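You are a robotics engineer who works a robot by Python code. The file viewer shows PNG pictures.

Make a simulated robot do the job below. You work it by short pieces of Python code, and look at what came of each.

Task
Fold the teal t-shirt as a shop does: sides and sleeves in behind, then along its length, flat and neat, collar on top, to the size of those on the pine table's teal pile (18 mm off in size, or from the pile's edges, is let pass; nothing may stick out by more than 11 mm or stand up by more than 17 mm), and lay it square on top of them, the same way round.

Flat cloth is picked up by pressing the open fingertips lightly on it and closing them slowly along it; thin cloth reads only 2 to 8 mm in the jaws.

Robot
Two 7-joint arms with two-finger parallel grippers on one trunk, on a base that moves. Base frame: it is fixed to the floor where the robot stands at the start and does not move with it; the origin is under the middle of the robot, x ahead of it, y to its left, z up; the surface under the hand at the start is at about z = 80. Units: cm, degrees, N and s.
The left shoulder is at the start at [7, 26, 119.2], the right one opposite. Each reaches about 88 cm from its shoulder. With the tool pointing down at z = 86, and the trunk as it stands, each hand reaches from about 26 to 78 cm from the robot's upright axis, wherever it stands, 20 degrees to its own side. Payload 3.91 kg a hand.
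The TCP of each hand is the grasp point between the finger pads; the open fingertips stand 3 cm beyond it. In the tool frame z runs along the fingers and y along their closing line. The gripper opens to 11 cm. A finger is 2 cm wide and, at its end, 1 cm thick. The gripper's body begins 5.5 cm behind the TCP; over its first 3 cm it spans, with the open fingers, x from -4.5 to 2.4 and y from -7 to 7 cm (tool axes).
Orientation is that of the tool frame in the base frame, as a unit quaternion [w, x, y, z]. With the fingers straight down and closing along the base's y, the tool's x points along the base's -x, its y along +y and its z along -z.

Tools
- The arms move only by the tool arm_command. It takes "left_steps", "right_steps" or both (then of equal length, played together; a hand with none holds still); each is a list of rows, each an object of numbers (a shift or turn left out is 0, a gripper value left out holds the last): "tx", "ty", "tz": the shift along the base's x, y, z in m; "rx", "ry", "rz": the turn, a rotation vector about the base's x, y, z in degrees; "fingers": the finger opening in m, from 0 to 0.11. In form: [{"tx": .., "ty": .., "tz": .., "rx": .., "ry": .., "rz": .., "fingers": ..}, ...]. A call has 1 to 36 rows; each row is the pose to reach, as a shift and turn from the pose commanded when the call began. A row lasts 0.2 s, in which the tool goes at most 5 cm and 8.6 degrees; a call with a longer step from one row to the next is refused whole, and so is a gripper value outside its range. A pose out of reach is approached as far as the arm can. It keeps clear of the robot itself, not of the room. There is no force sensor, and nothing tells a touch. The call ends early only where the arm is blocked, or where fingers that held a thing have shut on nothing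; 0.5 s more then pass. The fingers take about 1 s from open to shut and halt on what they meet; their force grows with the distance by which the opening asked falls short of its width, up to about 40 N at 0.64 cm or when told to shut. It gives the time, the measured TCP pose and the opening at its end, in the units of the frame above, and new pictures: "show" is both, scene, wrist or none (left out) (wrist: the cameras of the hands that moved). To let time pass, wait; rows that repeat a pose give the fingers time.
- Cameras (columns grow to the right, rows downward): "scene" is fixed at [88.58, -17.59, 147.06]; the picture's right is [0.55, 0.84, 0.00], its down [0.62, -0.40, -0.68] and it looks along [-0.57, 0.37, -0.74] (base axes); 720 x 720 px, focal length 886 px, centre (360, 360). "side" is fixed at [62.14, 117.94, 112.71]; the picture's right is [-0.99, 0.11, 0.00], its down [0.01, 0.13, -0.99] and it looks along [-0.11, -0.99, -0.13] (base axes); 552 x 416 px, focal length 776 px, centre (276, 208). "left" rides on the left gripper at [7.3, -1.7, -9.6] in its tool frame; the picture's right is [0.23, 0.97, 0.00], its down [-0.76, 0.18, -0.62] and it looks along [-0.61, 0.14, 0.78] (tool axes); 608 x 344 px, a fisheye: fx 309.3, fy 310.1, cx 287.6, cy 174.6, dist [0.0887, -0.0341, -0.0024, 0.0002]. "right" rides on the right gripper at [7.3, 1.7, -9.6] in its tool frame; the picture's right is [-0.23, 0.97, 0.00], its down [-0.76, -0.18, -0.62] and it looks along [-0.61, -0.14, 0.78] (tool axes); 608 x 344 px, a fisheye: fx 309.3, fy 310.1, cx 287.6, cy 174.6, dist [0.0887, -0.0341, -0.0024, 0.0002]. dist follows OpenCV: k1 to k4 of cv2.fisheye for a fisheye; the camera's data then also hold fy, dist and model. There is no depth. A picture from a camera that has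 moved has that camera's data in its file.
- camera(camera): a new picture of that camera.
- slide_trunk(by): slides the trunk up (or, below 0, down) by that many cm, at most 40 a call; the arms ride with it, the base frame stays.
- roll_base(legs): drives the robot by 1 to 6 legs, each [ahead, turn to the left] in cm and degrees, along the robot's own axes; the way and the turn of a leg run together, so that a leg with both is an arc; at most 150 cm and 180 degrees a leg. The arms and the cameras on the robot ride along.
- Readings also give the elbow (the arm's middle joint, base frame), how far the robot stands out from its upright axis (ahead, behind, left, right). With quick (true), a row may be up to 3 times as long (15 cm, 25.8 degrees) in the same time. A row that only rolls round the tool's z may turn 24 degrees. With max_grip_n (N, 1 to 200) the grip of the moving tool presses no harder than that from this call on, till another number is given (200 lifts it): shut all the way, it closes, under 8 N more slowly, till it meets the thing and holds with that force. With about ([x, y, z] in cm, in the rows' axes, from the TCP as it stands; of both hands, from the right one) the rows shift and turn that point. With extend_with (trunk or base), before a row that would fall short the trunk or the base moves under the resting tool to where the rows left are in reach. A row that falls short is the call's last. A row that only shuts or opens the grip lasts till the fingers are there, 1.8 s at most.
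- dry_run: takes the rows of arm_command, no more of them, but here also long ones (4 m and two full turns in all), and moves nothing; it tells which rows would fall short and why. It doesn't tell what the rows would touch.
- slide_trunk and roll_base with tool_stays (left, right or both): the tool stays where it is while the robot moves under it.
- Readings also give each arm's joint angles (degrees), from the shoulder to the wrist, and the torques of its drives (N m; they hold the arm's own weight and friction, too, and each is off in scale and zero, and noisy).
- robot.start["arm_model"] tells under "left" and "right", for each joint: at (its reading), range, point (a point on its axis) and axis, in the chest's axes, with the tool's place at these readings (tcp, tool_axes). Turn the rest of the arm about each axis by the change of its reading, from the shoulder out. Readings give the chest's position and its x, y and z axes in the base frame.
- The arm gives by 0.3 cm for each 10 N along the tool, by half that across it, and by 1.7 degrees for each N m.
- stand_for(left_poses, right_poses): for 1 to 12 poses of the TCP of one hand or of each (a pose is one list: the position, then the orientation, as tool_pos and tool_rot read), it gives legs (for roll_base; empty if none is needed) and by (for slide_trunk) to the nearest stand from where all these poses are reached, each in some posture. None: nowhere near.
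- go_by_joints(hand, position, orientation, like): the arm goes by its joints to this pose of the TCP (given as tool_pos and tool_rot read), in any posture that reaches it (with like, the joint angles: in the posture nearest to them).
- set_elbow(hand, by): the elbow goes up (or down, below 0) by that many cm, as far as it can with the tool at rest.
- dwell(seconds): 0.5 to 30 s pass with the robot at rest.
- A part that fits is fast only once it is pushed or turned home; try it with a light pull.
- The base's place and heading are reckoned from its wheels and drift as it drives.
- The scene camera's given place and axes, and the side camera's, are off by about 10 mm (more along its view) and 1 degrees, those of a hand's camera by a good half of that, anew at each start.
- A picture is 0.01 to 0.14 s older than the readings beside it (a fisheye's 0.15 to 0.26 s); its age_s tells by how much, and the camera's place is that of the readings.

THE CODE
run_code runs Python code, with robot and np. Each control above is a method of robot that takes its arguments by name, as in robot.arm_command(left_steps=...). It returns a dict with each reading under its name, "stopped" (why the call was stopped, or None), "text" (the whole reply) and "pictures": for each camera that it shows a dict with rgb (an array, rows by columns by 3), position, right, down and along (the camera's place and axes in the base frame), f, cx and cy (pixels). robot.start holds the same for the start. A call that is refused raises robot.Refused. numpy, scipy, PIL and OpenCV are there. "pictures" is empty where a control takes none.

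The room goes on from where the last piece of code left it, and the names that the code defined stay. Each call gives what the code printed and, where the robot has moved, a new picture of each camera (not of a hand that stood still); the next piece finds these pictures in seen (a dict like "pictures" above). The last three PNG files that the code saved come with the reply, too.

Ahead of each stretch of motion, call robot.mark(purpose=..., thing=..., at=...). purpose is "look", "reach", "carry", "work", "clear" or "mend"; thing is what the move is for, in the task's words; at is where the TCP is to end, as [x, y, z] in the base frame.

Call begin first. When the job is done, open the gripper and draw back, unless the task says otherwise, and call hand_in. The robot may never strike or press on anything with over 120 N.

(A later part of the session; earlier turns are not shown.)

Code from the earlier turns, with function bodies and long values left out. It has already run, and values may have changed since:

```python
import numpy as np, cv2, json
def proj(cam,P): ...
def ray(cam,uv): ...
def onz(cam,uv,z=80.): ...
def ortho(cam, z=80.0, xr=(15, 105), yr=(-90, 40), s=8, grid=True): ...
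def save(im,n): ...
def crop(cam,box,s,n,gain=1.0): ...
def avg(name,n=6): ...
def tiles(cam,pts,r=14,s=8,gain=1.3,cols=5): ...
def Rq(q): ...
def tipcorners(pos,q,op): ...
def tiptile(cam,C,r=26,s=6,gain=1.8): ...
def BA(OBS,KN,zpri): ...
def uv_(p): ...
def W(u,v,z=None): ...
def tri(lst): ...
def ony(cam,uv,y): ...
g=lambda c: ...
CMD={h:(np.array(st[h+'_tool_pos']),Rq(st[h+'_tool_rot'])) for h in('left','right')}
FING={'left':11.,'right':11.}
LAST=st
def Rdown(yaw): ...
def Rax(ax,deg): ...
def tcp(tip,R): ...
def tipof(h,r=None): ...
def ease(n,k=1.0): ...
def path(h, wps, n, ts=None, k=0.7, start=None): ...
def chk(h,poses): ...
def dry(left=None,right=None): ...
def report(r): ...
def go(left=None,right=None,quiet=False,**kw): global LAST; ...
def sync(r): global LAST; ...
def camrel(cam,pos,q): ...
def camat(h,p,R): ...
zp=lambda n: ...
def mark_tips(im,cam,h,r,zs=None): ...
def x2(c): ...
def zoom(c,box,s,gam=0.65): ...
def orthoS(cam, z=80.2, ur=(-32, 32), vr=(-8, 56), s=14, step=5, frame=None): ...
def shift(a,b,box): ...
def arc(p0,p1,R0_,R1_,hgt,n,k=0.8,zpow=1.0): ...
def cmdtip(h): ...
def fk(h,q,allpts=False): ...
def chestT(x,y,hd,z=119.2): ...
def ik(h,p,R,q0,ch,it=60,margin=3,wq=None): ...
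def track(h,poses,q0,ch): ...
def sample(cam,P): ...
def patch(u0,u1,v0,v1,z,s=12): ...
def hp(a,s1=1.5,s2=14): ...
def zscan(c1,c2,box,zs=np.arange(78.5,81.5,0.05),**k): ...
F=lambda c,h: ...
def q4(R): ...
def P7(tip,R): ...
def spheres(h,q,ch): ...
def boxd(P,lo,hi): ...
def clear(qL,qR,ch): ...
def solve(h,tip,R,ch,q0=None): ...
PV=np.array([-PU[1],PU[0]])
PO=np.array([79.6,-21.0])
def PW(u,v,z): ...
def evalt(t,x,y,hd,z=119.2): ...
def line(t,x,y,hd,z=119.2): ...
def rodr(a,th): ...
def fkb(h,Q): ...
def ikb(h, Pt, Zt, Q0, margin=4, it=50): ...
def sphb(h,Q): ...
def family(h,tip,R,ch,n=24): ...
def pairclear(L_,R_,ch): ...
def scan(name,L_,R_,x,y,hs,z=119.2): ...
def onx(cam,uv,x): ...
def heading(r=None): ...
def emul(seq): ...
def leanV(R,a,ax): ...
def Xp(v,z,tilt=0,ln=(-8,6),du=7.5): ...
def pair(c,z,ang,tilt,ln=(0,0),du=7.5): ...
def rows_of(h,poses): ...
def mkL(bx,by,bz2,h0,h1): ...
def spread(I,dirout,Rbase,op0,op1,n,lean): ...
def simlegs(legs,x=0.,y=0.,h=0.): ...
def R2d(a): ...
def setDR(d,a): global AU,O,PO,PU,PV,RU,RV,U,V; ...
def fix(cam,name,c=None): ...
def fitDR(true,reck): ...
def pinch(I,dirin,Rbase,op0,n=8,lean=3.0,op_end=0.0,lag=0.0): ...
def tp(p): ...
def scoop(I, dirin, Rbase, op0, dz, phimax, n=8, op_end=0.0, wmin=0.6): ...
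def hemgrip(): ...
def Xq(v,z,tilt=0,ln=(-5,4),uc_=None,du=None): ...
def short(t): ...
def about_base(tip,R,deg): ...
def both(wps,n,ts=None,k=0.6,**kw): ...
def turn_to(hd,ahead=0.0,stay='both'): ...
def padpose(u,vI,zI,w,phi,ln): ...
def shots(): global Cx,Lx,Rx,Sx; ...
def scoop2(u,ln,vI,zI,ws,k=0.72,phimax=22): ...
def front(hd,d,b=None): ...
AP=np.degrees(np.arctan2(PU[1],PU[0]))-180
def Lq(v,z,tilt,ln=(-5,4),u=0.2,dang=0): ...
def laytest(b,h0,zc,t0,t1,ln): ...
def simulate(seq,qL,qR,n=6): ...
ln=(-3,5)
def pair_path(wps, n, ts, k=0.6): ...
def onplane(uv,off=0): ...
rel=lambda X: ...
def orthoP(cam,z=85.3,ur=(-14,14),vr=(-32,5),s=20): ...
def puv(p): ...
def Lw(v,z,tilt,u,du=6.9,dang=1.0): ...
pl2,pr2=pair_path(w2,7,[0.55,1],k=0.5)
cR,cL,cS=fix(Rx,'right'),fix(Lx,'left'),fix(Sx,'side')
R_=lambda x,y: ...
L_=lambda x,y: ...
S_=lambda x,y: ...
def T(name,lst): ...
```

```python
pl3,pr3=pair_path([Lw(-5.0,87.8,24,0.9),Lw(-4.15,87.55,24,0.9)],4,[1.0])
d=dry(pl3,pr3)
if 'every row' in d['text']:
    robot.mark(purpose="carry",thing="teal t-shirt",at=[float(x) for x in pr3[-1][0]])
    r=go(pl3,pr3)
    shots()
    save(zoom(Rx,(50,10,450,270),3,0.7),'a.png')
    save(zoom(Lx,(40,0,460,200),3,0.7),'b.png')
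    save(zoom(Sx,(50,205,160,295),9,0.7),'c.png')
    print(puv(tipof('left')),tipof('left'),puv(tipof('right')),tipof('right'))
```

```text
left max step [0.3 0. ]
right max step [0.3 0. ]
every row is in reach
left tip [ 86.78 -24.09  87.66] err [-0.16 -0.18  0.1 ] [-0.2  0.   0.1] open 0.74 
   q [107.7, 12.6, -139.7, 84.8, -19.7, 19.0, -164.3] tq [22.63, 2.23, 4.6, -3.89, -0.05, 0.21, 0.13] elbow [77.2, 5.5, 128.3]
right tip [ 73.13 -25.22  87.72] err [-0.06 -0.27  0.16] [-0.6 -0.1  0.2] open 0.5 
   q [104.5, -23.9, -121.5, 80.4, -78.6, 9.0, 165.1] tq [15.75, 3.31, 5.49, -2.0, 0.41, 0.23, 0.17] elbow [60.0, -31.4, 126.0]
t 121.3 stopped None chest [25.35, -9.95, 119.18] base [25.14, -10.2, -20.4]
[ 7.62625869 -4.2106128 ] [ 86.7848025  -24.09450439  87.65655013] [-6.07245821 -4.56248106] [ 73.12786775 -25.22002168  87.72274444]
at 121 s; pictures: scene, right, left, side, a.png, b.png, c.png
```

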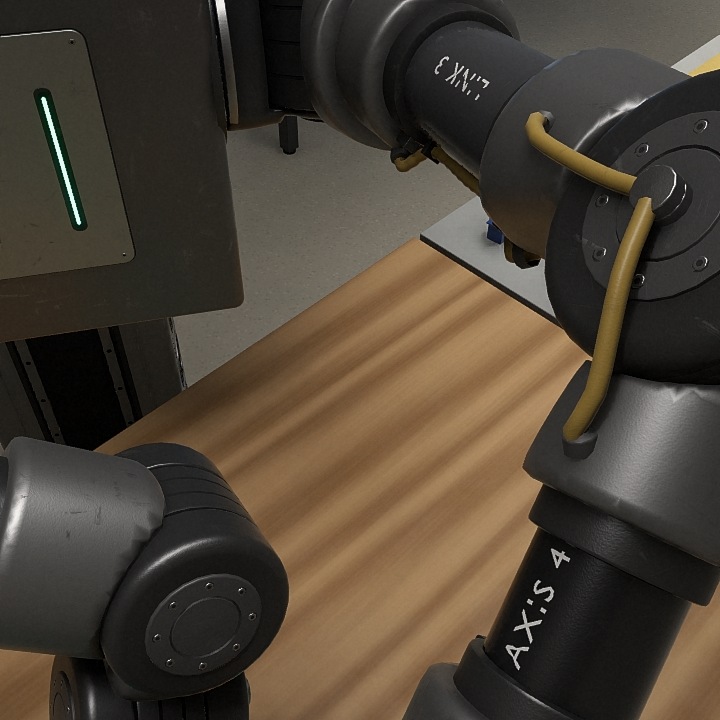

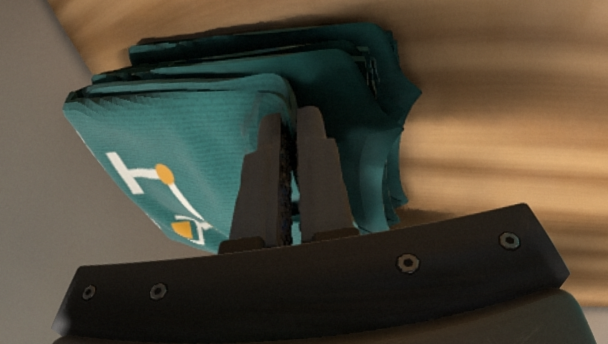

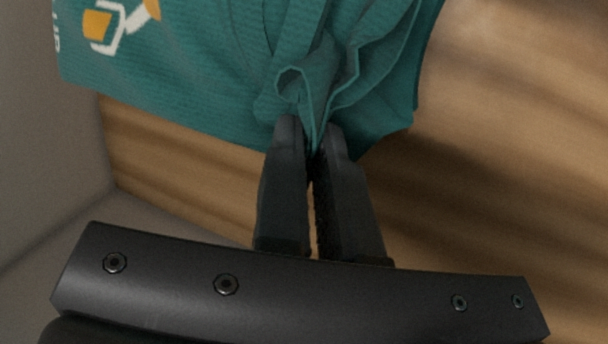

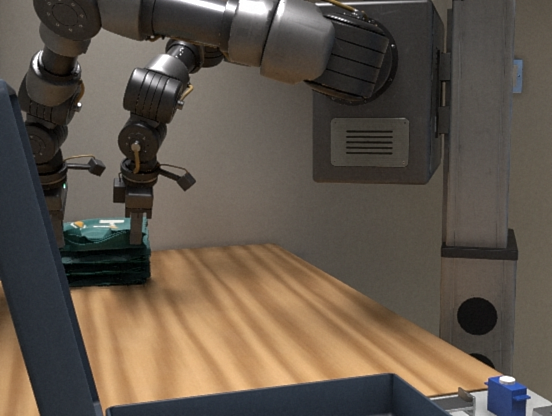

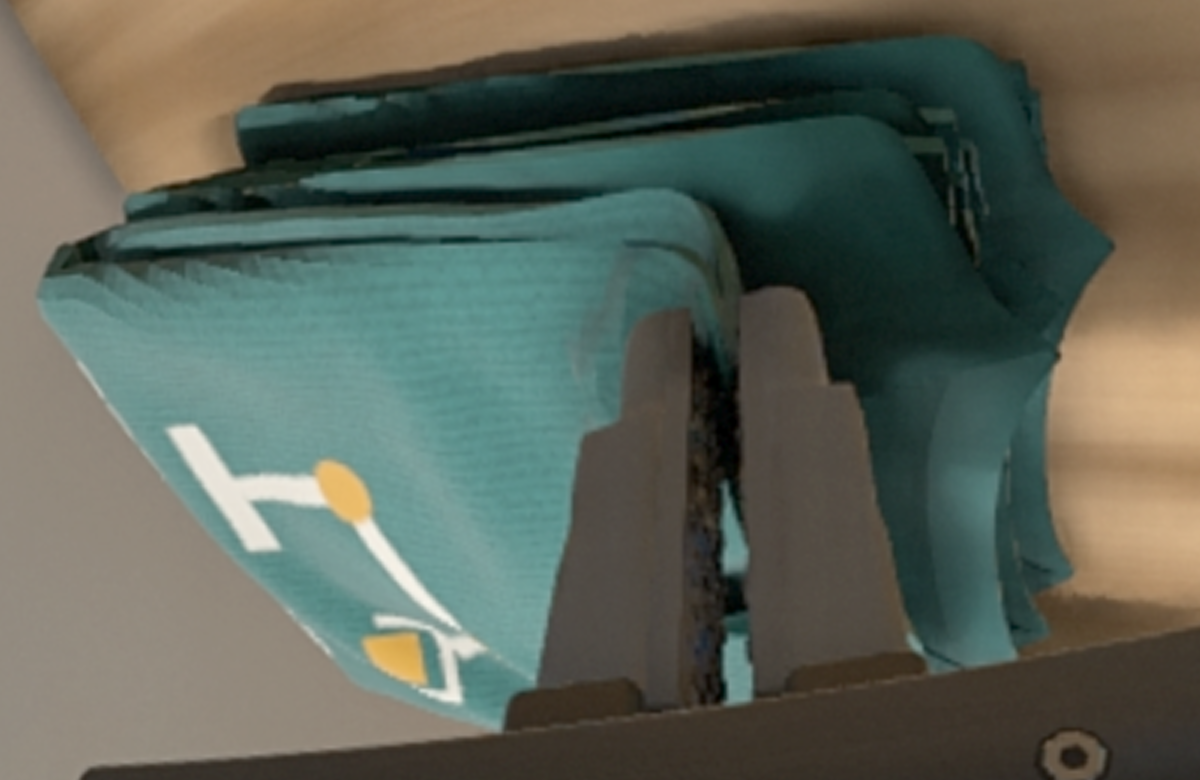

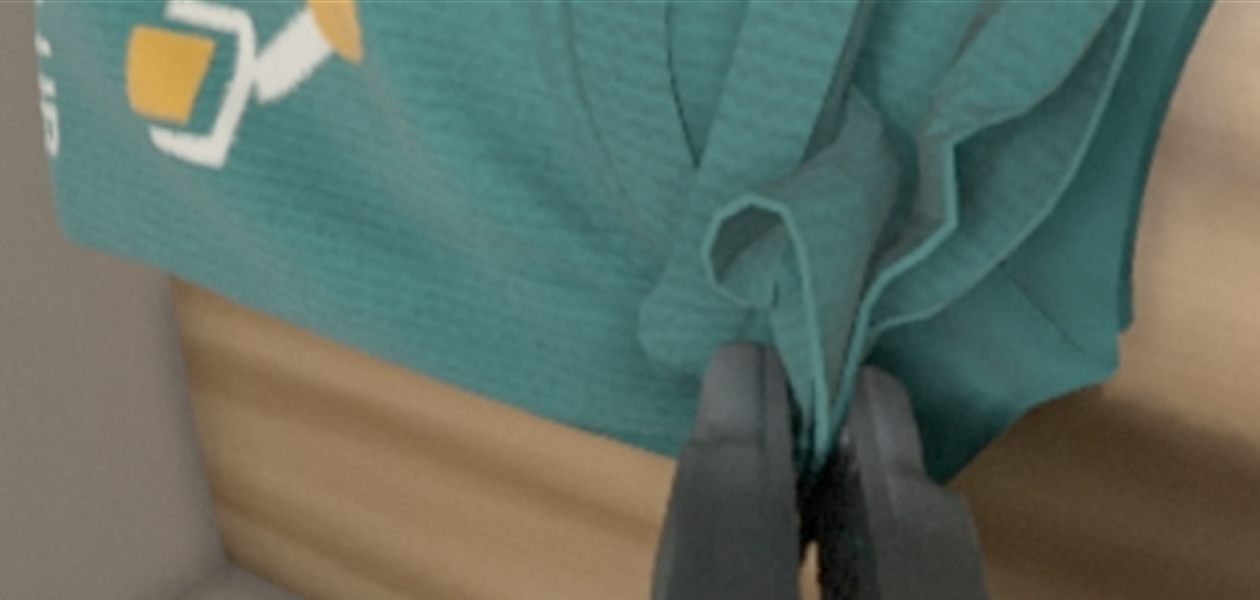

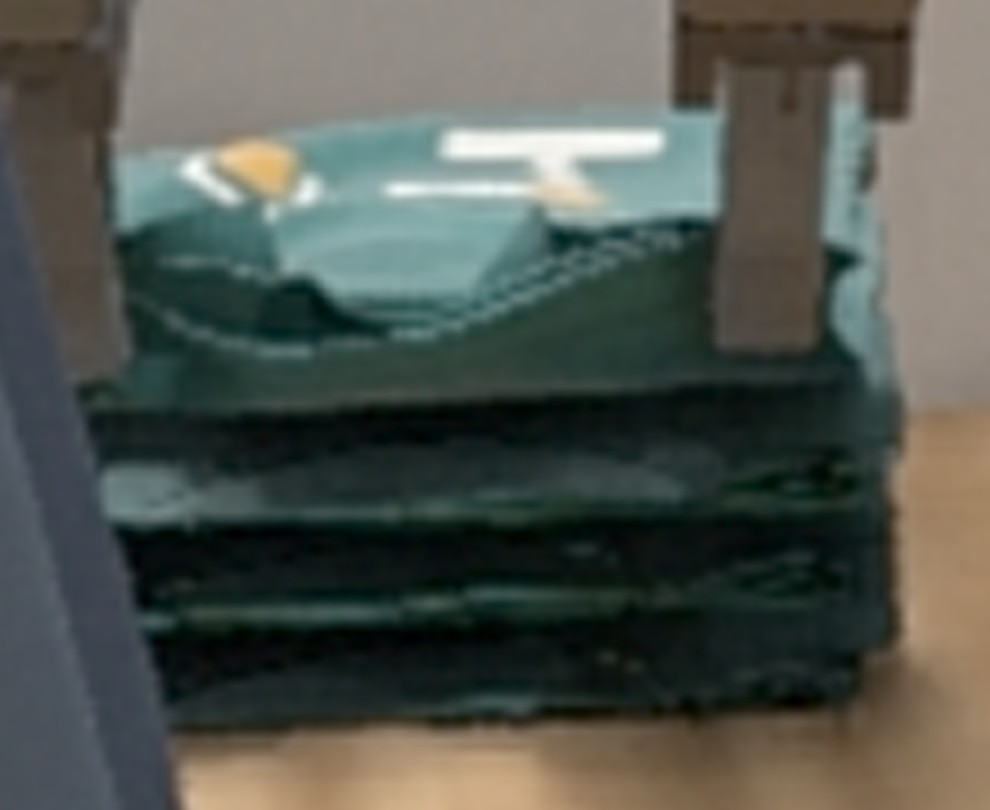

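```python
cR,cL,cS=fix(Rx,'right'),fix(Lx,'left'),fix(Sx,'side')
R_=lambda x,y:np.array([50+x/3,10+y/3])
T('cube RL',[(cR,R_(398,655)),(cL,L_(168,75))])
T('cube c1',[(cR,R_(364,636)),(cL,L_(133,27))])
T('O1',[(cR,R_(343,490)),(cS,S_(570,197))])
T('bar near',[(cR,R_(182,427)),(cS,S_(665,140))])
T('far corner',[(cR,R_(358,683)),(cL,L_(68,238))])
T('collar loop',[(cS,S_(225,205)),(cL,L_(750,205))])
for z in (86,87,88,89):
    print(z,'near corner top',puv(onz(cR,R_(38,295),z)).round(2),'low',puv(onz(cR,R_(62,247),z)).round(2),'far',puv(onz(cL,L_(63,235),z)).round(2))
for z in (85.3,86,86.5,87): print(z,'near edge',[puv(onz(cR,R_(*p),z)).round(1) for p in [(150,225),(350,207),(520,203),(650,188),(715,215)]], 'pile', [puv(onz(cR,R_(*p),z)).round(1) for p in [(310,180),(600,143),(850,115)]])
for z in (86,87,88): print(z,'far edge',[puv(onz(cL,L_(*p),z)).round(1) for p in [(175,275),(400,370),(670,457)]])
print('far pile',[puv(onz(cL,L_(*p),85.3)).round(1) for p in [(945,480),(1030,410),(1115,365)]])
```

```text
cube RL [  5.41 -17.41] 88.87 [array([ 0.4, -0.1]), array([-0.7, -0.1])]
cube c1 [  4.59 -18.28] 89.05 [array([-0.2,  0.1]), array([0.4, 0.1])]
O1 [ -2.29 -14.61] 88.76 [array([ 0.8, -2. ]), array([-0.4, -0.6])]
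bar near [ -4.22 -18.67] 89.36 [array([ 0.9, -2.1]), array([-0.4, -0.7])]
far corner [ 10.57 -23.13] 88.14 [array([ 0.9, -0.3]), array([-1.4, -0.2])]
collar loop [ 4.06 -4.95] 90.22 [array([-0., -0.]), array([ 0. , -0.1])]
86 near corner top [ -5.34 -31.57] low [ -7.19 -27.34] far [ 12.22 -27.02]
87 near corner top [ -6.12 -28.76] low [ -7.81 -24.9 ] far [ 11.42 -25.22]
88 near corner top [ -6.89 -25.95] low [ -8.43 -22.45] far [ 10.62 -23.41]
89 near corner top [ -7.67 -23.15] low [ -9.05 -20.  ] far [  9.83 -21.61]
85.3 near edge [array([ -7.3, -22.8]), array([ -7.4, -14.3]), array([-7.4, -9.7]), array([-7.7, -6.8]), array([-7.2, -5.6])] pile [array([ -8.1, -15.2]), array([-8.5, -7.5]), array([-8.9, -3. ])]
86 near edge [array([ -7.7, -21.4]), array([ -7.8, -13.5]), array([-7.8, -9. ]), array([-8. , -6.3]), array([-7.6, -5.2])] pile [array([ -8.5, -14.3]), array([-8.9, -7. ]), array([-9.3, -2.8])]
86.5 near edge [array([ -8. , -20.5]), array([ -8.1, -12.8]), array([-8.1, -8.6]), array([-8.3, -6. ]), array([-7.9, -5. ])] pile [array([ -8.8, -13.6]), array([-9.1, -6.6]), array([-9.5, -2.6])]
87 near edge [array([ -8.3, -19.5]), array([ -8.4, -12.2]), array([-8.3, -8.2]), array([-8.6, -5.6]), array([-8.2, -4.7])] pile [array([ -9., -13.]), array([-9.4, -6.3]), array([-9.7, -2.4])]
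86 far edge [array([ 11.7, -21.3]), array([ 11.4, -13.3]), array([10.5, -6.7])]
87 far edge [array([ 11. , -19.9]), array([ 10.7, -12.5]), array([ 9.9, -6.3])]
88 far edge [array([ 10.2, -18.5]), array([  9.9, -11.6]), array([ 9.2, -6. ])]
far pile [array([ 9. , -1.8]), array([ 7.1, -0.9]), array([5.7, 0. ])]
at 121 s; pictures: none, as the robot has not moved
```

```python
def Urow(v,z,tilt,op,u=0.9,du=6.9):
    t=np.radians(tilt)
    a=Lw(v+op/2*np.cos(t),z-op/2*np.sin(t),tilt,u,du)
    l,r_=pair(np.array(a[:2]),a[2],a[3],a[4],(a[5],a[6]),a[7])
    return (tcp(*l),l[1],float(op)),(tcp(*r_),r_[1],float(op))
W=[(-4.7,87.8,24,1.4),(-4.55,87.9,22.5,2.2),(-4.35,88.0,20.5,3.0),(-4.15,88.1,18.5,3.8),(-4.0,88.15,17,4.4),(-3.9,88.2,16,4.7)]
rows=[Urow(*w) for w in W]
pl4=[a for a,b in rows]; pr4=[b for a,b in rows]
for p,q in rows:
    s=p[1].apply([0,1,0]); 
    print(puv(tp(p)).round(2),tp(p)[2].round(2),[ (puv(tp(p)+k*s*(p[2]/2)).round(2),(tp(p)+k*s*(p[2]/2))[2].round(2)) for k in(-1,1)])
d=dry(pl4,pr4)
if 'every row' in d['text']:
    robot.mark(purpose="clear",thing="teal t-shirt",at=[float(x) for x in pr4[-1][0]])
    r=go(pl4,pr4)
    shots()
    save(zoom(Rx,(50,10,450,270),3,0.7),'a.png')
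    save(zoom(Lx,(40,0,460,200),3,0.7),'b.png')
    save(zoom(Sx,(50,205,160,295),9,0.7),'c.png')
```

```text
[ 7.8  -3.94] 87.52 [(array([ 7.81, -4.58]), np.float64(87.8)), (array([ 7.79, -3.3 ]), np.float64(87.23))]
[ 7.8  -3.41] 87.48 [(array([ 7.82, -4.43]), np.float64(87.9)), (array([ 7.78, -2.4 ]), np.float64(87.06))]
[ 7.8  -2.82] 87.47 [(array([ 7.82, -4.23]), np.float64(88.0)), (array([ 7.77, -1.42]), np.float64(86.95))]
[ 7.8  -2.23] 87.5 [(array([ 7.83, -4.03]), np.float64(88.1)), (array([ 7.77, -0.43]), np.float64(86.89))]
[ 7.8  -1.78] 87.51 [(array([ 7.84, -3.88]), np.float64(88.15)), (array([7.76, 0.33]), np.float64(86.86))]
[ 7.8  -1.52] 87.55 [(array([ 7.84, -3.78]), np.float64(88.2)), (array([7.76, 0.74]), np.float64(86.9))]
left max step [0.5 2. ]
right max step [0.5 2. ]
every row is in reach
left tip [ 86.75 -21.47  87.52] err [-0.05 -0.06 -0.03] [-0.2  0.   0. ] open 4.75 
   q [109.4, 10.5, -140.6, 84.1, -26.8, 22.8, -164.5] tq [24.08, 1.58, 5.61, -4.56, 0.56, -0.04, 0.23] elbow [76.7, 4.3, 129.4]
right tip [ 73.04 -22.5   87.54] err [-0.   -0.08 -0.02] [0.  0.1 0.2] open 4.7 
   q [103.8, -20.2, -117.0, 82.4, -74.8, 8.6, 165.4] tq [17.88, 4.07, 5.68, -2.34, -0.61, -0.06, 0.07] elbow [60.2, -33.7, 126.0]
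t 127.9 stopped None chest [25.45, -9.89, 119.14] base [25.14, -10.2, -20.4]
at 128 s; pictures: scene, right, left, side, a.png, b.png, c.png
```

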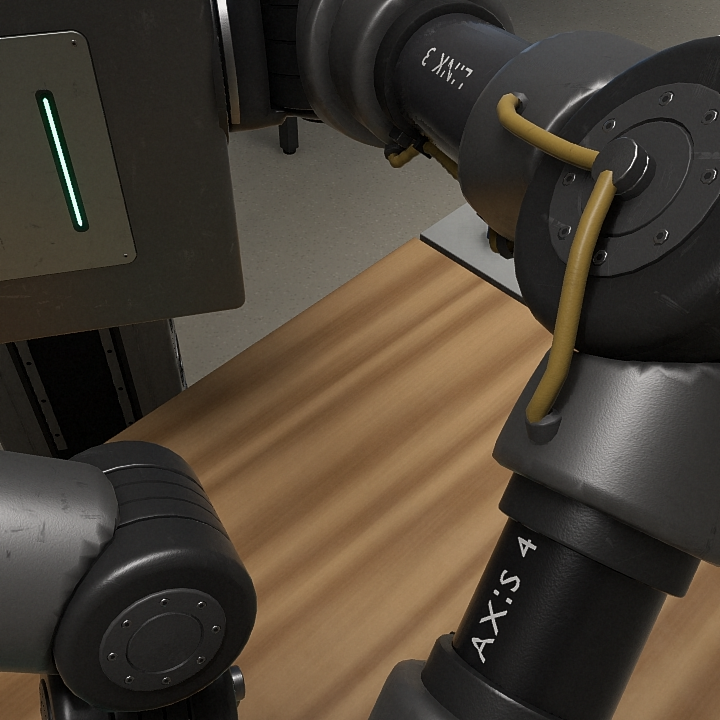

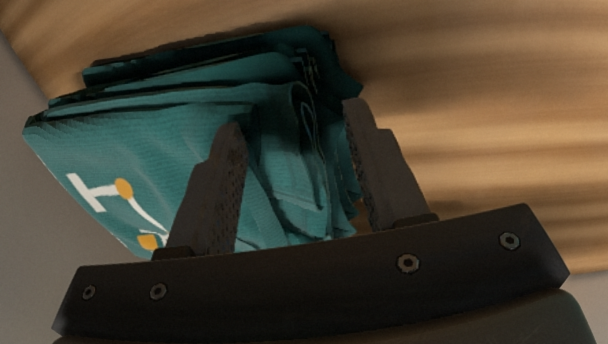

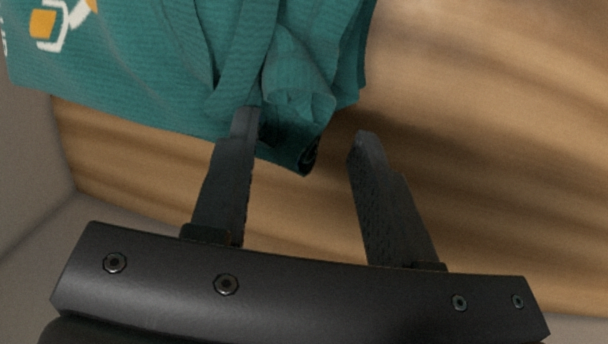

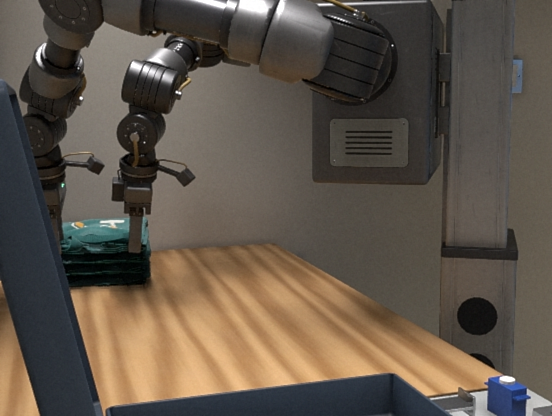

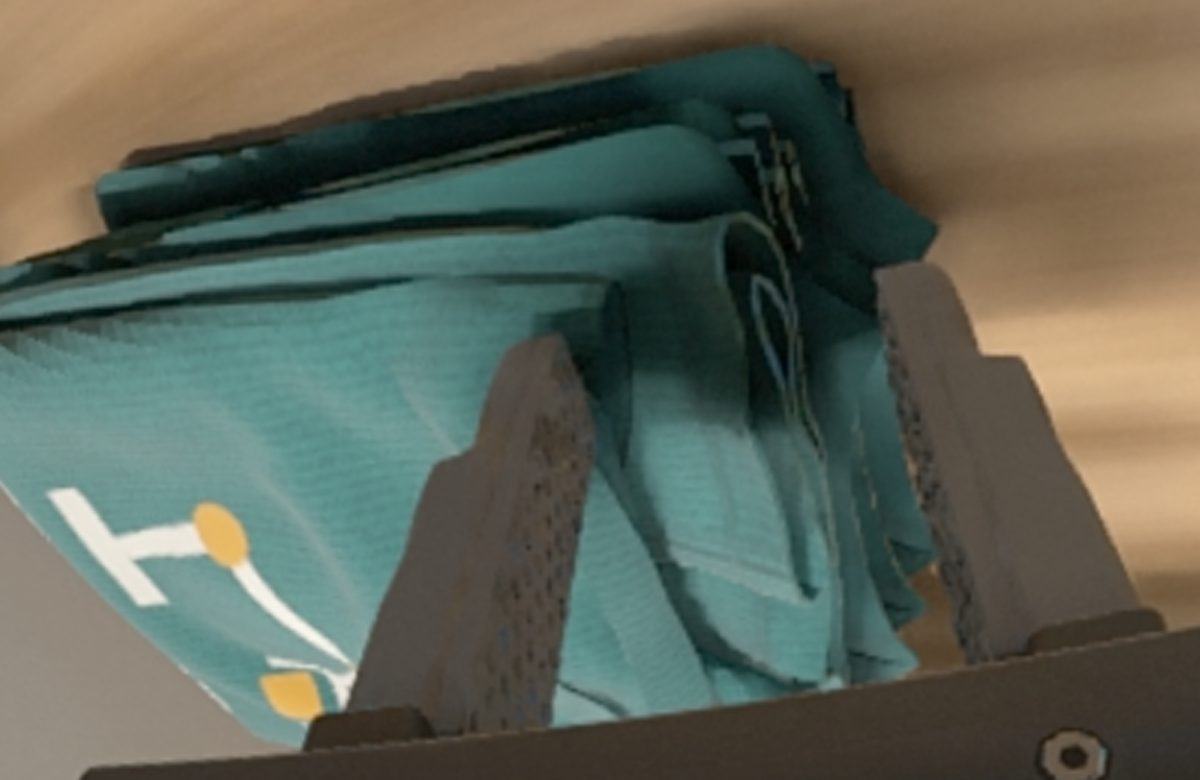

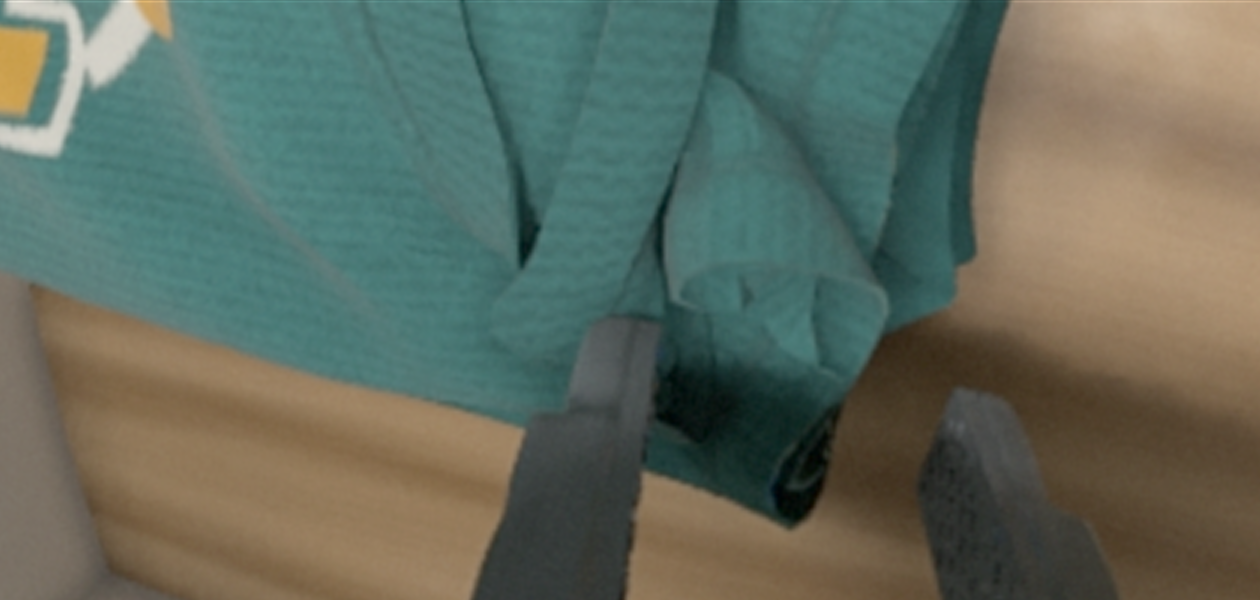

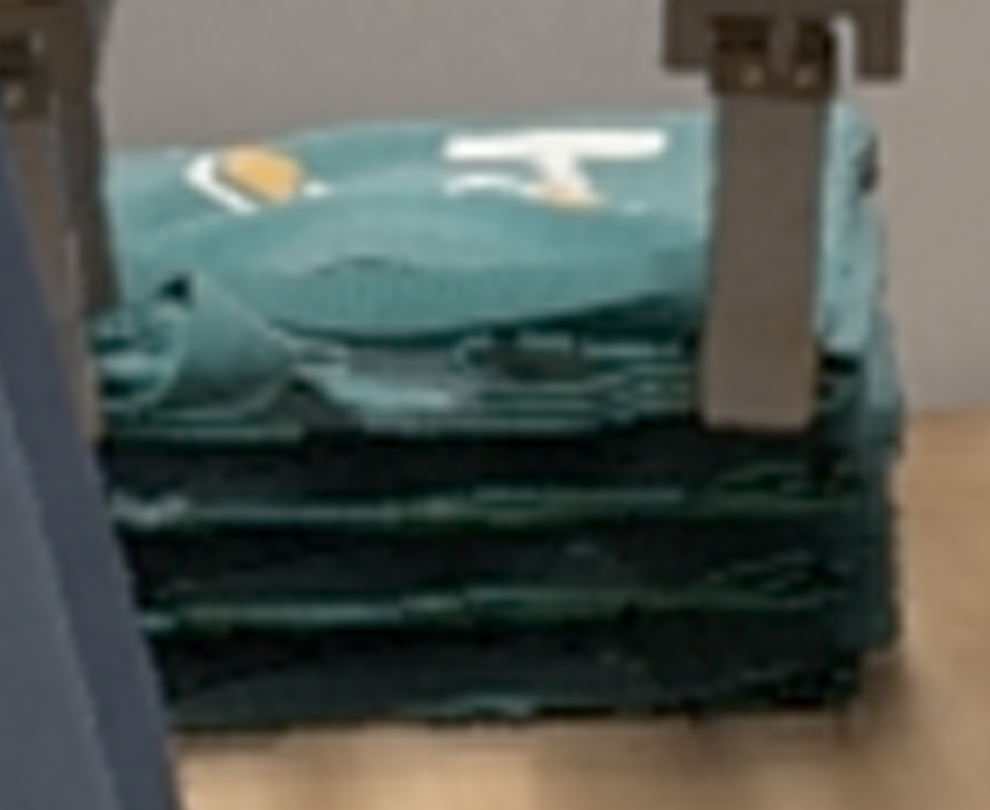

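```python
cR,cL,cS=fix(Rx,'right'),fix(Lx,'left'),fix(Sx,'side')
save(orthoP(cL,87.7,(-2,13),(-14,3),50),'a.png')
save(orthoP(cR,87.7,(-12,8),(-14,3),45),'b.png')
save(zoom(Lx,(150,0,400,190),5,0.6),'c.png')
print(cL['position'],puv(cL['position']),cR['position'],puv(cR['position']))
```

```text
[ 80.10458766 -20.95673978 100.22752396] [ 1.13405858 -0.70031727] [ 64.50259947 -18.61628637  98.38968104] [-14.31071631   2.51817402]
at 128 s; pictures: a.png, b.png, c.png
```

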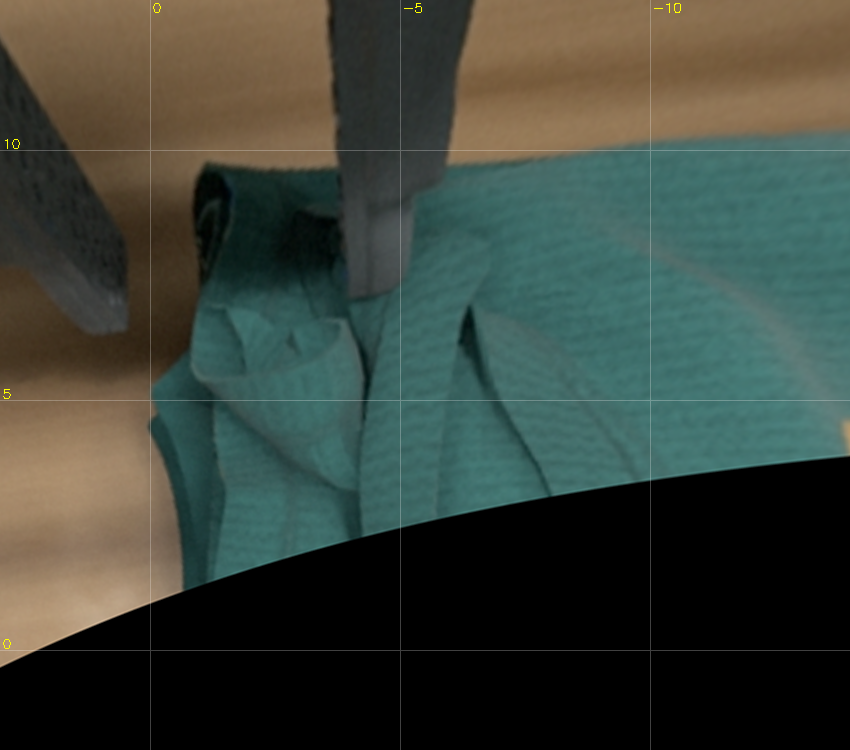

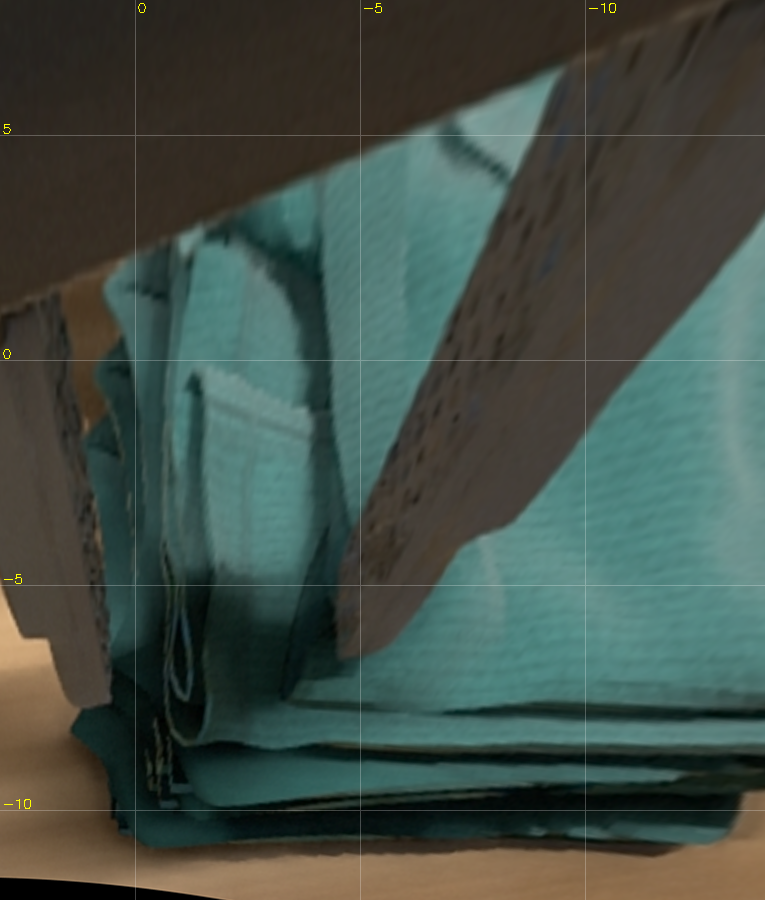

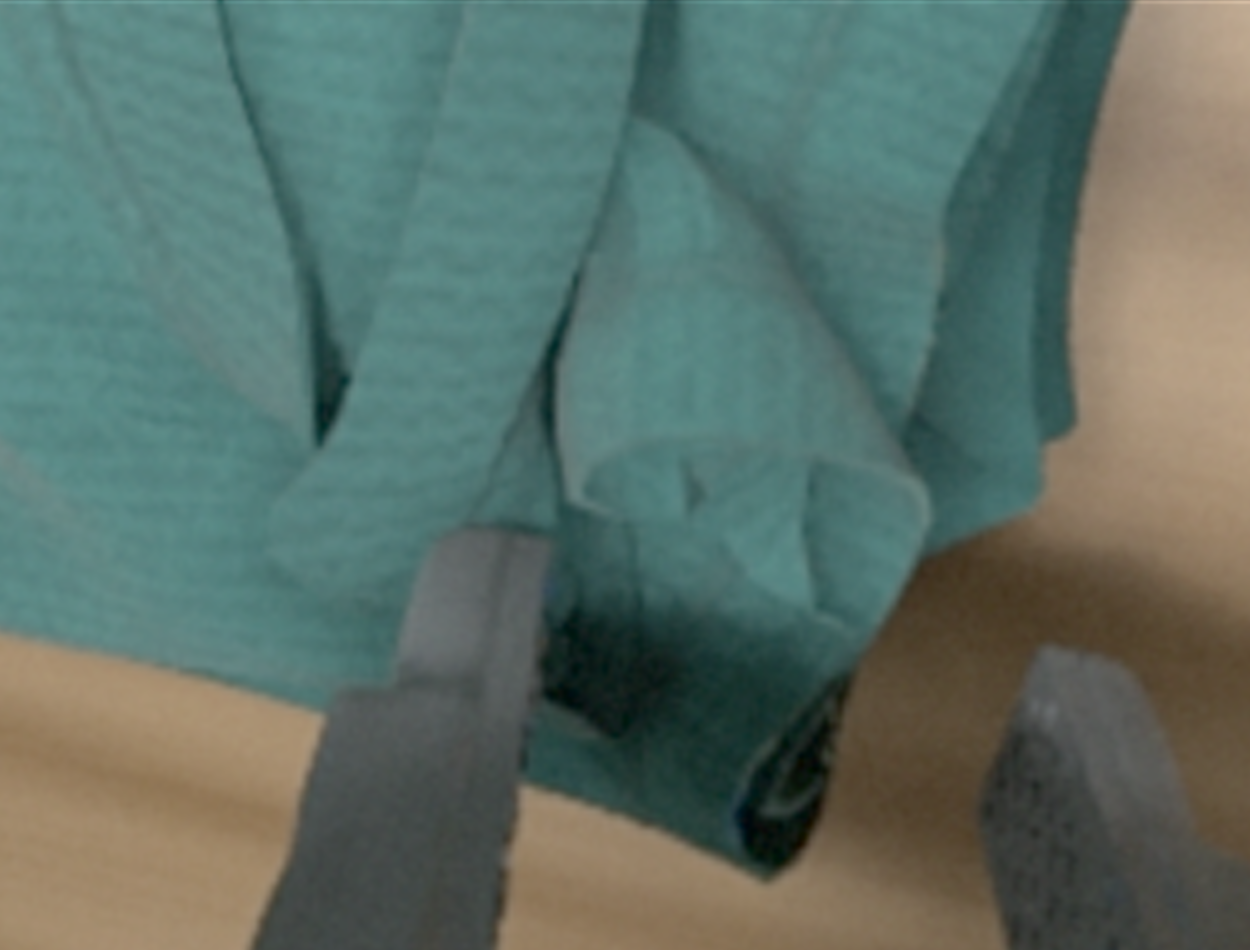

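```python
def onv(cam,uv,v):
    d=ray(cam,uv); p=cam['position']; t=(v-(p[:2]-PO[:2])@PV[:2])/(d[:2]@PV[:2]); X=p+t*d; return np.r_[puv(X),X[2]].round(2)
for nm,p,v in [('ear top',(195,275),-3.5),('ear apex',(295,365),-3.5),('ear base',(200,410),-1),('hem bottom',(200,437),-1),('hem bottom mid',(420,432),-1),('hem top mid',(400,400),-1.2),('near flap top',(600,352),-1.4),('cuff low',(380,340),-4.3),('cuff top',(370,258),-5.7),('front rib',(380,225),-8),('ridge',(400,180),-12),('pile collar',(300,515),-1.2),('pile tip',(140,505),0),('fold top near',(700,110),-22.5),('fold top mid',(400,122),-22.5),('fold top far',(150,150),-22.5)]:
    print(nm,onv(cS,S_(*p),v))
for z in (87,88,89): print(z,[puv(onz(cL,L_(*p),z)).round(1) for p in [(680,295),(740,265),(810,270),(885,300),(840,385),(715,70),(495,320),(530,255),(700,440)]])
save(zoom(Sx,(55,225,115,265),18,0.6),'c.png')
```

```text
ear top [ 4.56 -3.5  89.04]
ear apex [ 2.66 -3.5  87.12]
ear base [ 4.32 -1.   86.73]
hem bottom [ 4.34 -1.   86.19]
hem bottom mid [ 6.000e-02 -1.000e+00  8.613e+01]
hem top mid [ 0.44 -1.2  86.76]
near flap top [-3.51 -1.4  87.57]
cuff low [ 1.02 -4.3  87.44]
cuff top [ 1.27 -5.7  88.91]
front rib [ 1.22 -8.   89.21]
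ridge [  1.07 -12.    89.53]
pile collar [ 2.48 -1.2  84.49]
pile tip [ 5.44  0.   85.05]
fold top near [ -4.98 -22.5   89.31]
fold top mid [  1.79 -22.5   89.23]
fold top far [  7.38 -22.5   88.74]
87 [array([ 6.8, -4. ]), array([ 6. , -3.2]), array([ 5.7, -2.1]), array([ 5.8, -0.9]), array([ 7.3, -1.1]), array([ 3.3, -4.2]), array([ 8.3, -7. ]), array([ 6.9, -6.6]), array([ 9.2, -3.1])]
88 [array([ 6.4, -3.7]), array([ 5.6, -3. ]), array([ 5.4, -2. ]), array([ 5.4, -0.9]), array([ 6.9, -1.1]), array([ 3.1, -4. ]), array([ 7.7, -6.6]), array([ 6.5, -6.1]), array([ 8.6, -2.9])]
89 [array([ 5.9, -3.5]), array([ 5.3, -2.8]), array([ 5. , -1.9]), array([ 5.1, -0.9]), array([ 6.4, -1.1]), array([ 3. , -3.7]), array([ 7.2, -6.1]), array([ 6.1, -5.7]), array([ 8. , -2.7])]
at 128 s; pictures: c.png
```

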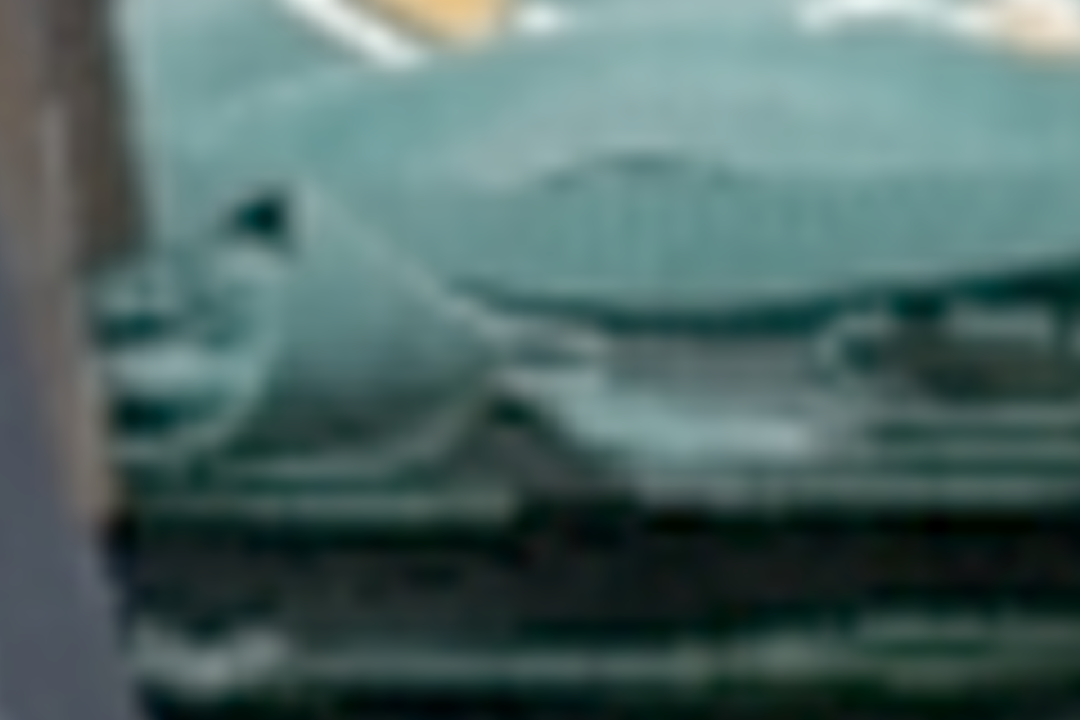

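```python
def Rp(tilt,lean,dang=1.0):
    ang=AP+dang; a=np.radians(ang); u=np.array([np.cos(a),np.sin(a)]); v=np.array([-u[1],u[0]])
    return Rax(u,tilt)*Rax(v,lean)*Rdown(ang)
print((Rp(16,ln[0])*CMD['left'][1].inv()).magnitude())
def Ftip(u,v,z,R,op):
    # centre of the end of the finger on the -v side  ->  tip centre
    c=R.apply([0,1,0]); c=c*np.sign(c[:2]@PV[:2])
    return PW(u,v,z)+c*(op/2+0.5)
def Fof(h):
    R=CMD[h][1]; c=R.apply([0,1,0]); c=c*np.sign(c[:2]@PV[:2]); X=cmdtip(h)-c*(FING[h]/2+0.5); return np.r_[puv(X),X[2]].round(2)
print(Fof('left'),Fof('right'))
op=4.7
wl=[(7.7,-2.7,88.15,15),(5.0,-2.45,88.05,13),(2.5,-1.7,88.0,12),(0.2,-0.6,88.0,11)]
pl5=path('left',[(Ftip(u,v,z,Rp(t,ln[0]),op),Rp(t,ln[0]),None) for u,v,z,t in wl],14,[0.3,0.55,0.78,1.0],k=0.5)
wr=[(-6.3,-2.6,88.6,14),(-10.5,-1.0,90.5,10),(-17,0.5,93.5,6)]
pr5=path('right',[(Ftip(u,v,z,Rp(t,ln[1]),op),Rp(t,ln[1]),None) for u,v,z,t in wr],14,[0.25,0.55,1.0],k=0.5)
d=dry(pl5,pr5)
print([k for k in LAST.keys()])
```

```text
0.0
[ 7.85 -4.26 88.34] [-5.95 -4.5  88.34]
left max step [1.2 0.7]
right max step [1.8 1.2]
right hand would fall short: row 8, 9, 10, 11, 12, 13, 14 (row 8: joint 5, 7 at its end (1 is at the shoulder); short by 1.0 cm and 1.0 degrees; another posture of the arm reaches the last pose; with extend_with the robot looks for a place from which the rows are in reach)
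['stopped', 'text', 't', 'left_tool_pos', 'left_tool_rot', 'left_opening', 'left_joint angles', 'left_joint torques', 'left_elbow', 'right_tool_pos', 'right_tool_rot', 'right_opening', 'right_joint angles', 'right_joint torques', 'right_elbow', "left joints allow a turn about the tool's z of", "right joints allow a turn about the tool's z of", 'trunk travel left (down, up)', 'robot x, y, heading', 'stands out', 'chest position', 'chest axes', 'pictures']
at 128 s; pictures: scene, side
```

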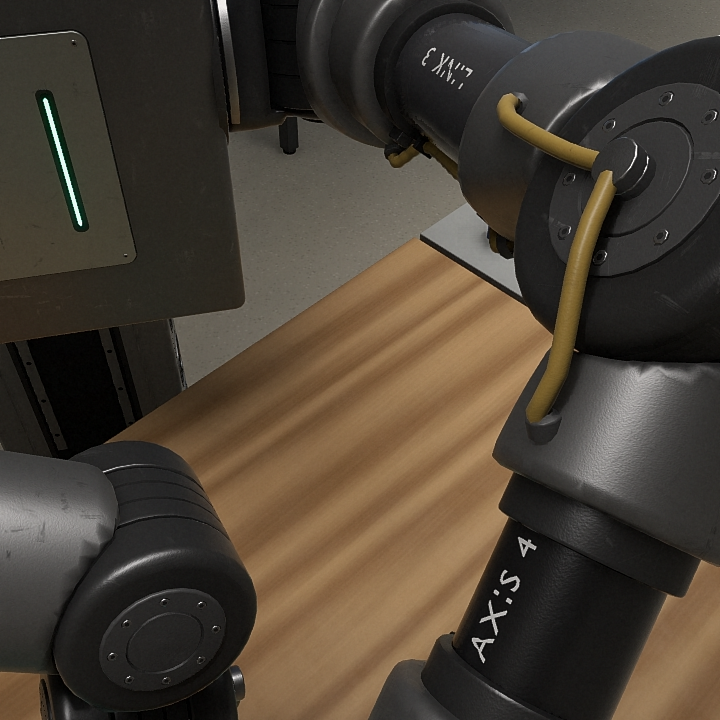

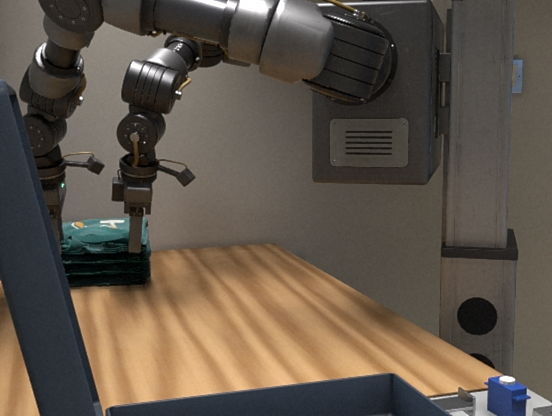

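```python
chs=(np.array(LAST['chest position']),np.array(LAST['chest axes']).T if False else chestT(0,0,heading())[1])
qL0=np.array(LAST['left_joint angles']); qR0=np.array(LAST['right_joint angles'])
print(clear(qL0,qR0,chs))
def test(pl,pr,verbose=False):
    kw={}
    if pl: kw['left_steps']=rows_of('left',pl)
    if pr: kw['right_steps']=rows_of('right',pr)
    t=short(robot.dry_run(**kw)['text'])
    qL=np.array(LAST['left_joint angles']); qR=np.array(LAST['right_joint angles']); ch=(np.array(LAST['chest position']),chestT(0,0,heading())[1])
    n=len(pl or pr)
    a=track('left',pl,qL,ch) if pl else [(qL,0)]*n; b=track('right',pr,qR,ch) if pr else [(qR,0)]*n
    cs=[clear(x[0],y[0],ch) for x,y in zip(a,b)]
    return t,{k:round(float(min(c[k] for c in cs)),1) for k in cs[0]},np.round(a[-1][0]),np.round(b[-1][0])
for dang in (1,-15,17):
  for lean in (5,15,-5):
    for ve,te in ((-4,6),):
        wr=[(-6.3,-2.8,88.6,14,5,1),(-10.5,-2.5,90.8,10,(5+lean)/2,(1+dang)/2),(-17,ve,93.5,te,lean,dang)]
        pr5=path('right',[(Ftip(u,v,z,Rp(t,l,a),op),Rp(t,l,a),None) for u,v,z,t,l,a in wr],14,[0.25,0.55,1.0],k=0.5)
        print(dang,lean,ve,te,test(pl5,pr5))
```

```text
{'arms': np.float64(1.657105939551701), 'wall': np.float64(22.33630175510221), 'chest': np.float64(0.1475480178474271), 'case': np.float64(39.75826883154957)}
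1 5 -4 6 ('right: row 8, 9, 10, 11, 12, 13, 14 (row 8: joint 5, 7 at its end ; short by 0.9 cm', {'arms': 1.6, 'wall': 12.4, 'chest': 0.2, 'case': 39.3}, array([ 114.,   12., -140.,  102.,  -31.,   13., -157.]), array([103.,  -4., -98., 108., -81.,  10., 169.]))
1 15 -4 6 ('right: row 7, 8, 9, 10, 11, 12, 13, 14 (row 7: joint 5, 7 at its end ; short by 0.9 cm', {'arms': 1.7, 'wall': 9.6, 'chest': 0.2, 'case': 39.3}, array([ 114.,   12., -140.,  102.,  -31.,   13., -157.]), array([100.,   0., -95., 115., -81.,  -1., 169.]))
1 -5 -4 6 ('right: row 11, 12, 13, 14 (row 11: joint 5, 7 at its end ; short by 1.4 cm', {'arms': 1.2, 'wall': 14.5, 'chest': 0.2, 'case': 39.3}, array([ 114.,   12., -140.,  102.,  -31.,   13., -157.]), array([ 104.,   -7., -101.,  101.,  -81.,   19.,  169.]))
-15 5 -4 6 ('right: row 7, 8, 9, 10, 11, 12, 13, 14 (row 7: joint 5, 7 at its end ; short by 1.1 cm', {'arms': -0.7, 'wall': 13.8, 'chest': 0.2, 'case': 39.3}, array([ 114.,   12., -140.,  102.,  -31.,   13., -157.]), array([ 103.,   -6., -101.,   96.,  -81.,   18.,  169.]))
-15 15 -4 6 ('right: row 7, 8, 9, 10, 11, 12, 13, 14 (row 7: joint 5, 7 at its end ; short by 1.9 cm', {'arms': -0.2, 'wall': 11.2, 'chest': 0.2, 'case': 39.3}, array([ 114.,   12., -140.,  102.,  -31.,   13., -157.]), array([101.,  -2., -97., 103., -81.,   6., 169.]))
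-15 -5 -4 6 ('right: row 8, 9, 10, 11, 12, 13, 14 (row 8: joint 5, 7 at its end ; short by 1.3 cm', {'arms': -0.9, 'wall': 15.4, 'chest': 0.2, 'case': 39.3}, array([ 114.,   12., -140.,  102.,  -31.,   13., -157.]), array([ 105.,   -9., -105.,   90.,  -81.,   27.,  169.]))
17 5 -4 6 ('ok', {'arms': 1.7, 'wall': 12.3, 'chest': 0.2, 'case': 39.3}, array([ 114.,   12., -140.,  102.,  -31.,   13., -157.]), array([103.,  -4., -97., 118., -81.,   4., 169.]))
17 15 -4 6 ('right: row 9, 10, 11, 12, 13, 14 (row 9: joint 5, 7 at its end ; short by 0.9 cm', {'arms': 1.7, 'wall': 9.6, 'chest': 0.2, 'case': 39.3}, array([ 114.,   12., -140.,  102.,  -31.,   13., -157.]), array([101.,   0., -95., 125., -81.,  -7., 169.]))
17 -5 -4 6 ('ok', {'arms': 1.7, 'wall': 14.7, 'chest': 0.2, 'case': 39.3}, array([ 114.,   12., -140.,  102.,  -31.,   13., -157.]), array([ 105.,   -7., -100.,  110.,  -81.,   14.,  166.]))
at 128 s; pictures: scene, side
```

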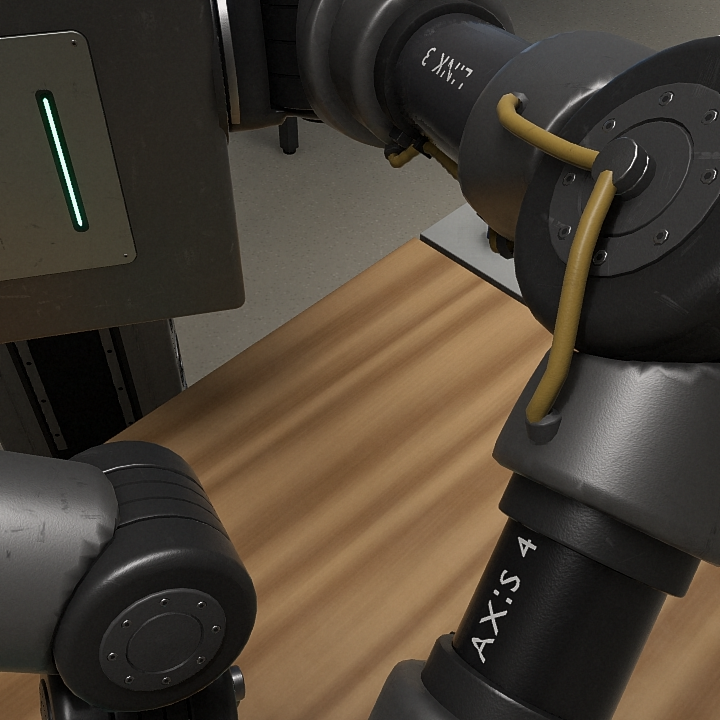

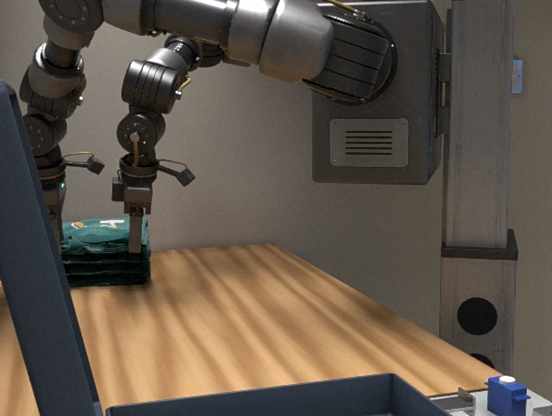

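```python
wr=[(-6.3,-2.8,88.6,14,5,2),(-10.5,-2.5,90.8,10,1,12),(-17,-4,94,6,-3,24)]
pr5=path('right',[(Ftip(u,v,z,Rp(t,l,a),op),Rp(t,l,a),None) for u,v,z,t,l,a in wr],14,[0.25,0.55,1.0],k=0.5)
t=test(pl5,pr5); print(t)
if t[0]=='ok':
    robot.mark(purpose="work",thing="teal t-shirt's hem corner",at=[float(x) for x in pl5[-1][0]])
    r=go(pl5,pr5)
    shots()
    cR,cL,cS=fix(Rx,'right'),fix(Lx,'left'),fix(Sx,'side')
    save(orthoP(cL,87.7,(-8,13),(-14,4),45),'a.png')
    save(zoom(Lx,(40,0,460,250),3,0.7),'b.png')
    save(zoom(Sx,(50,205,160,295),9,0.7),'c.png')
```

```text
('ok', {'arms': 1.7, 'wall': 14.3, 'chest': 0.2, 'case': 39.3}, array([ 114.,   12., -140.,  102.,  -31.,   13., -157.]), array([ 107.,   -7., -100.,  114.,  -79.,   12.,  162.]))
left tip [ 78.88 -18.2   87.4 ] err [-0.07 -0.08 -0.06] [-0.   0.1  0.1] open 4.75 
   q [110.8, 14.5, -132.9, 101.9, -38.2, 11.8, -159.1] tq [23.03, 2.22, 6.05, -2.61, 0.46, -0.08, 0.21] elbow [76.8, 6.7, 130.3]
right tip [ 60.86 -22.84  93.68] err [-0.03 -0.07 -0.02] [-0.2 -0.1  0. ] open 4.7 
   q [112.9, -8.0, -106.4, 115.1, -69.9, 13.7, 164.0] tq [16.08, 5.53, 5.94, -2.11, -0.32, 0.09, 0.02] elbow [58.2, -40.9, 132.7]
t 131.3 stopped None chest [25.45, -9.91, 119.11] base [25.14, -10.2, -20.4]
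at 131 s; pictures: scene, right, left, side, a.png, b.png, c.png
```

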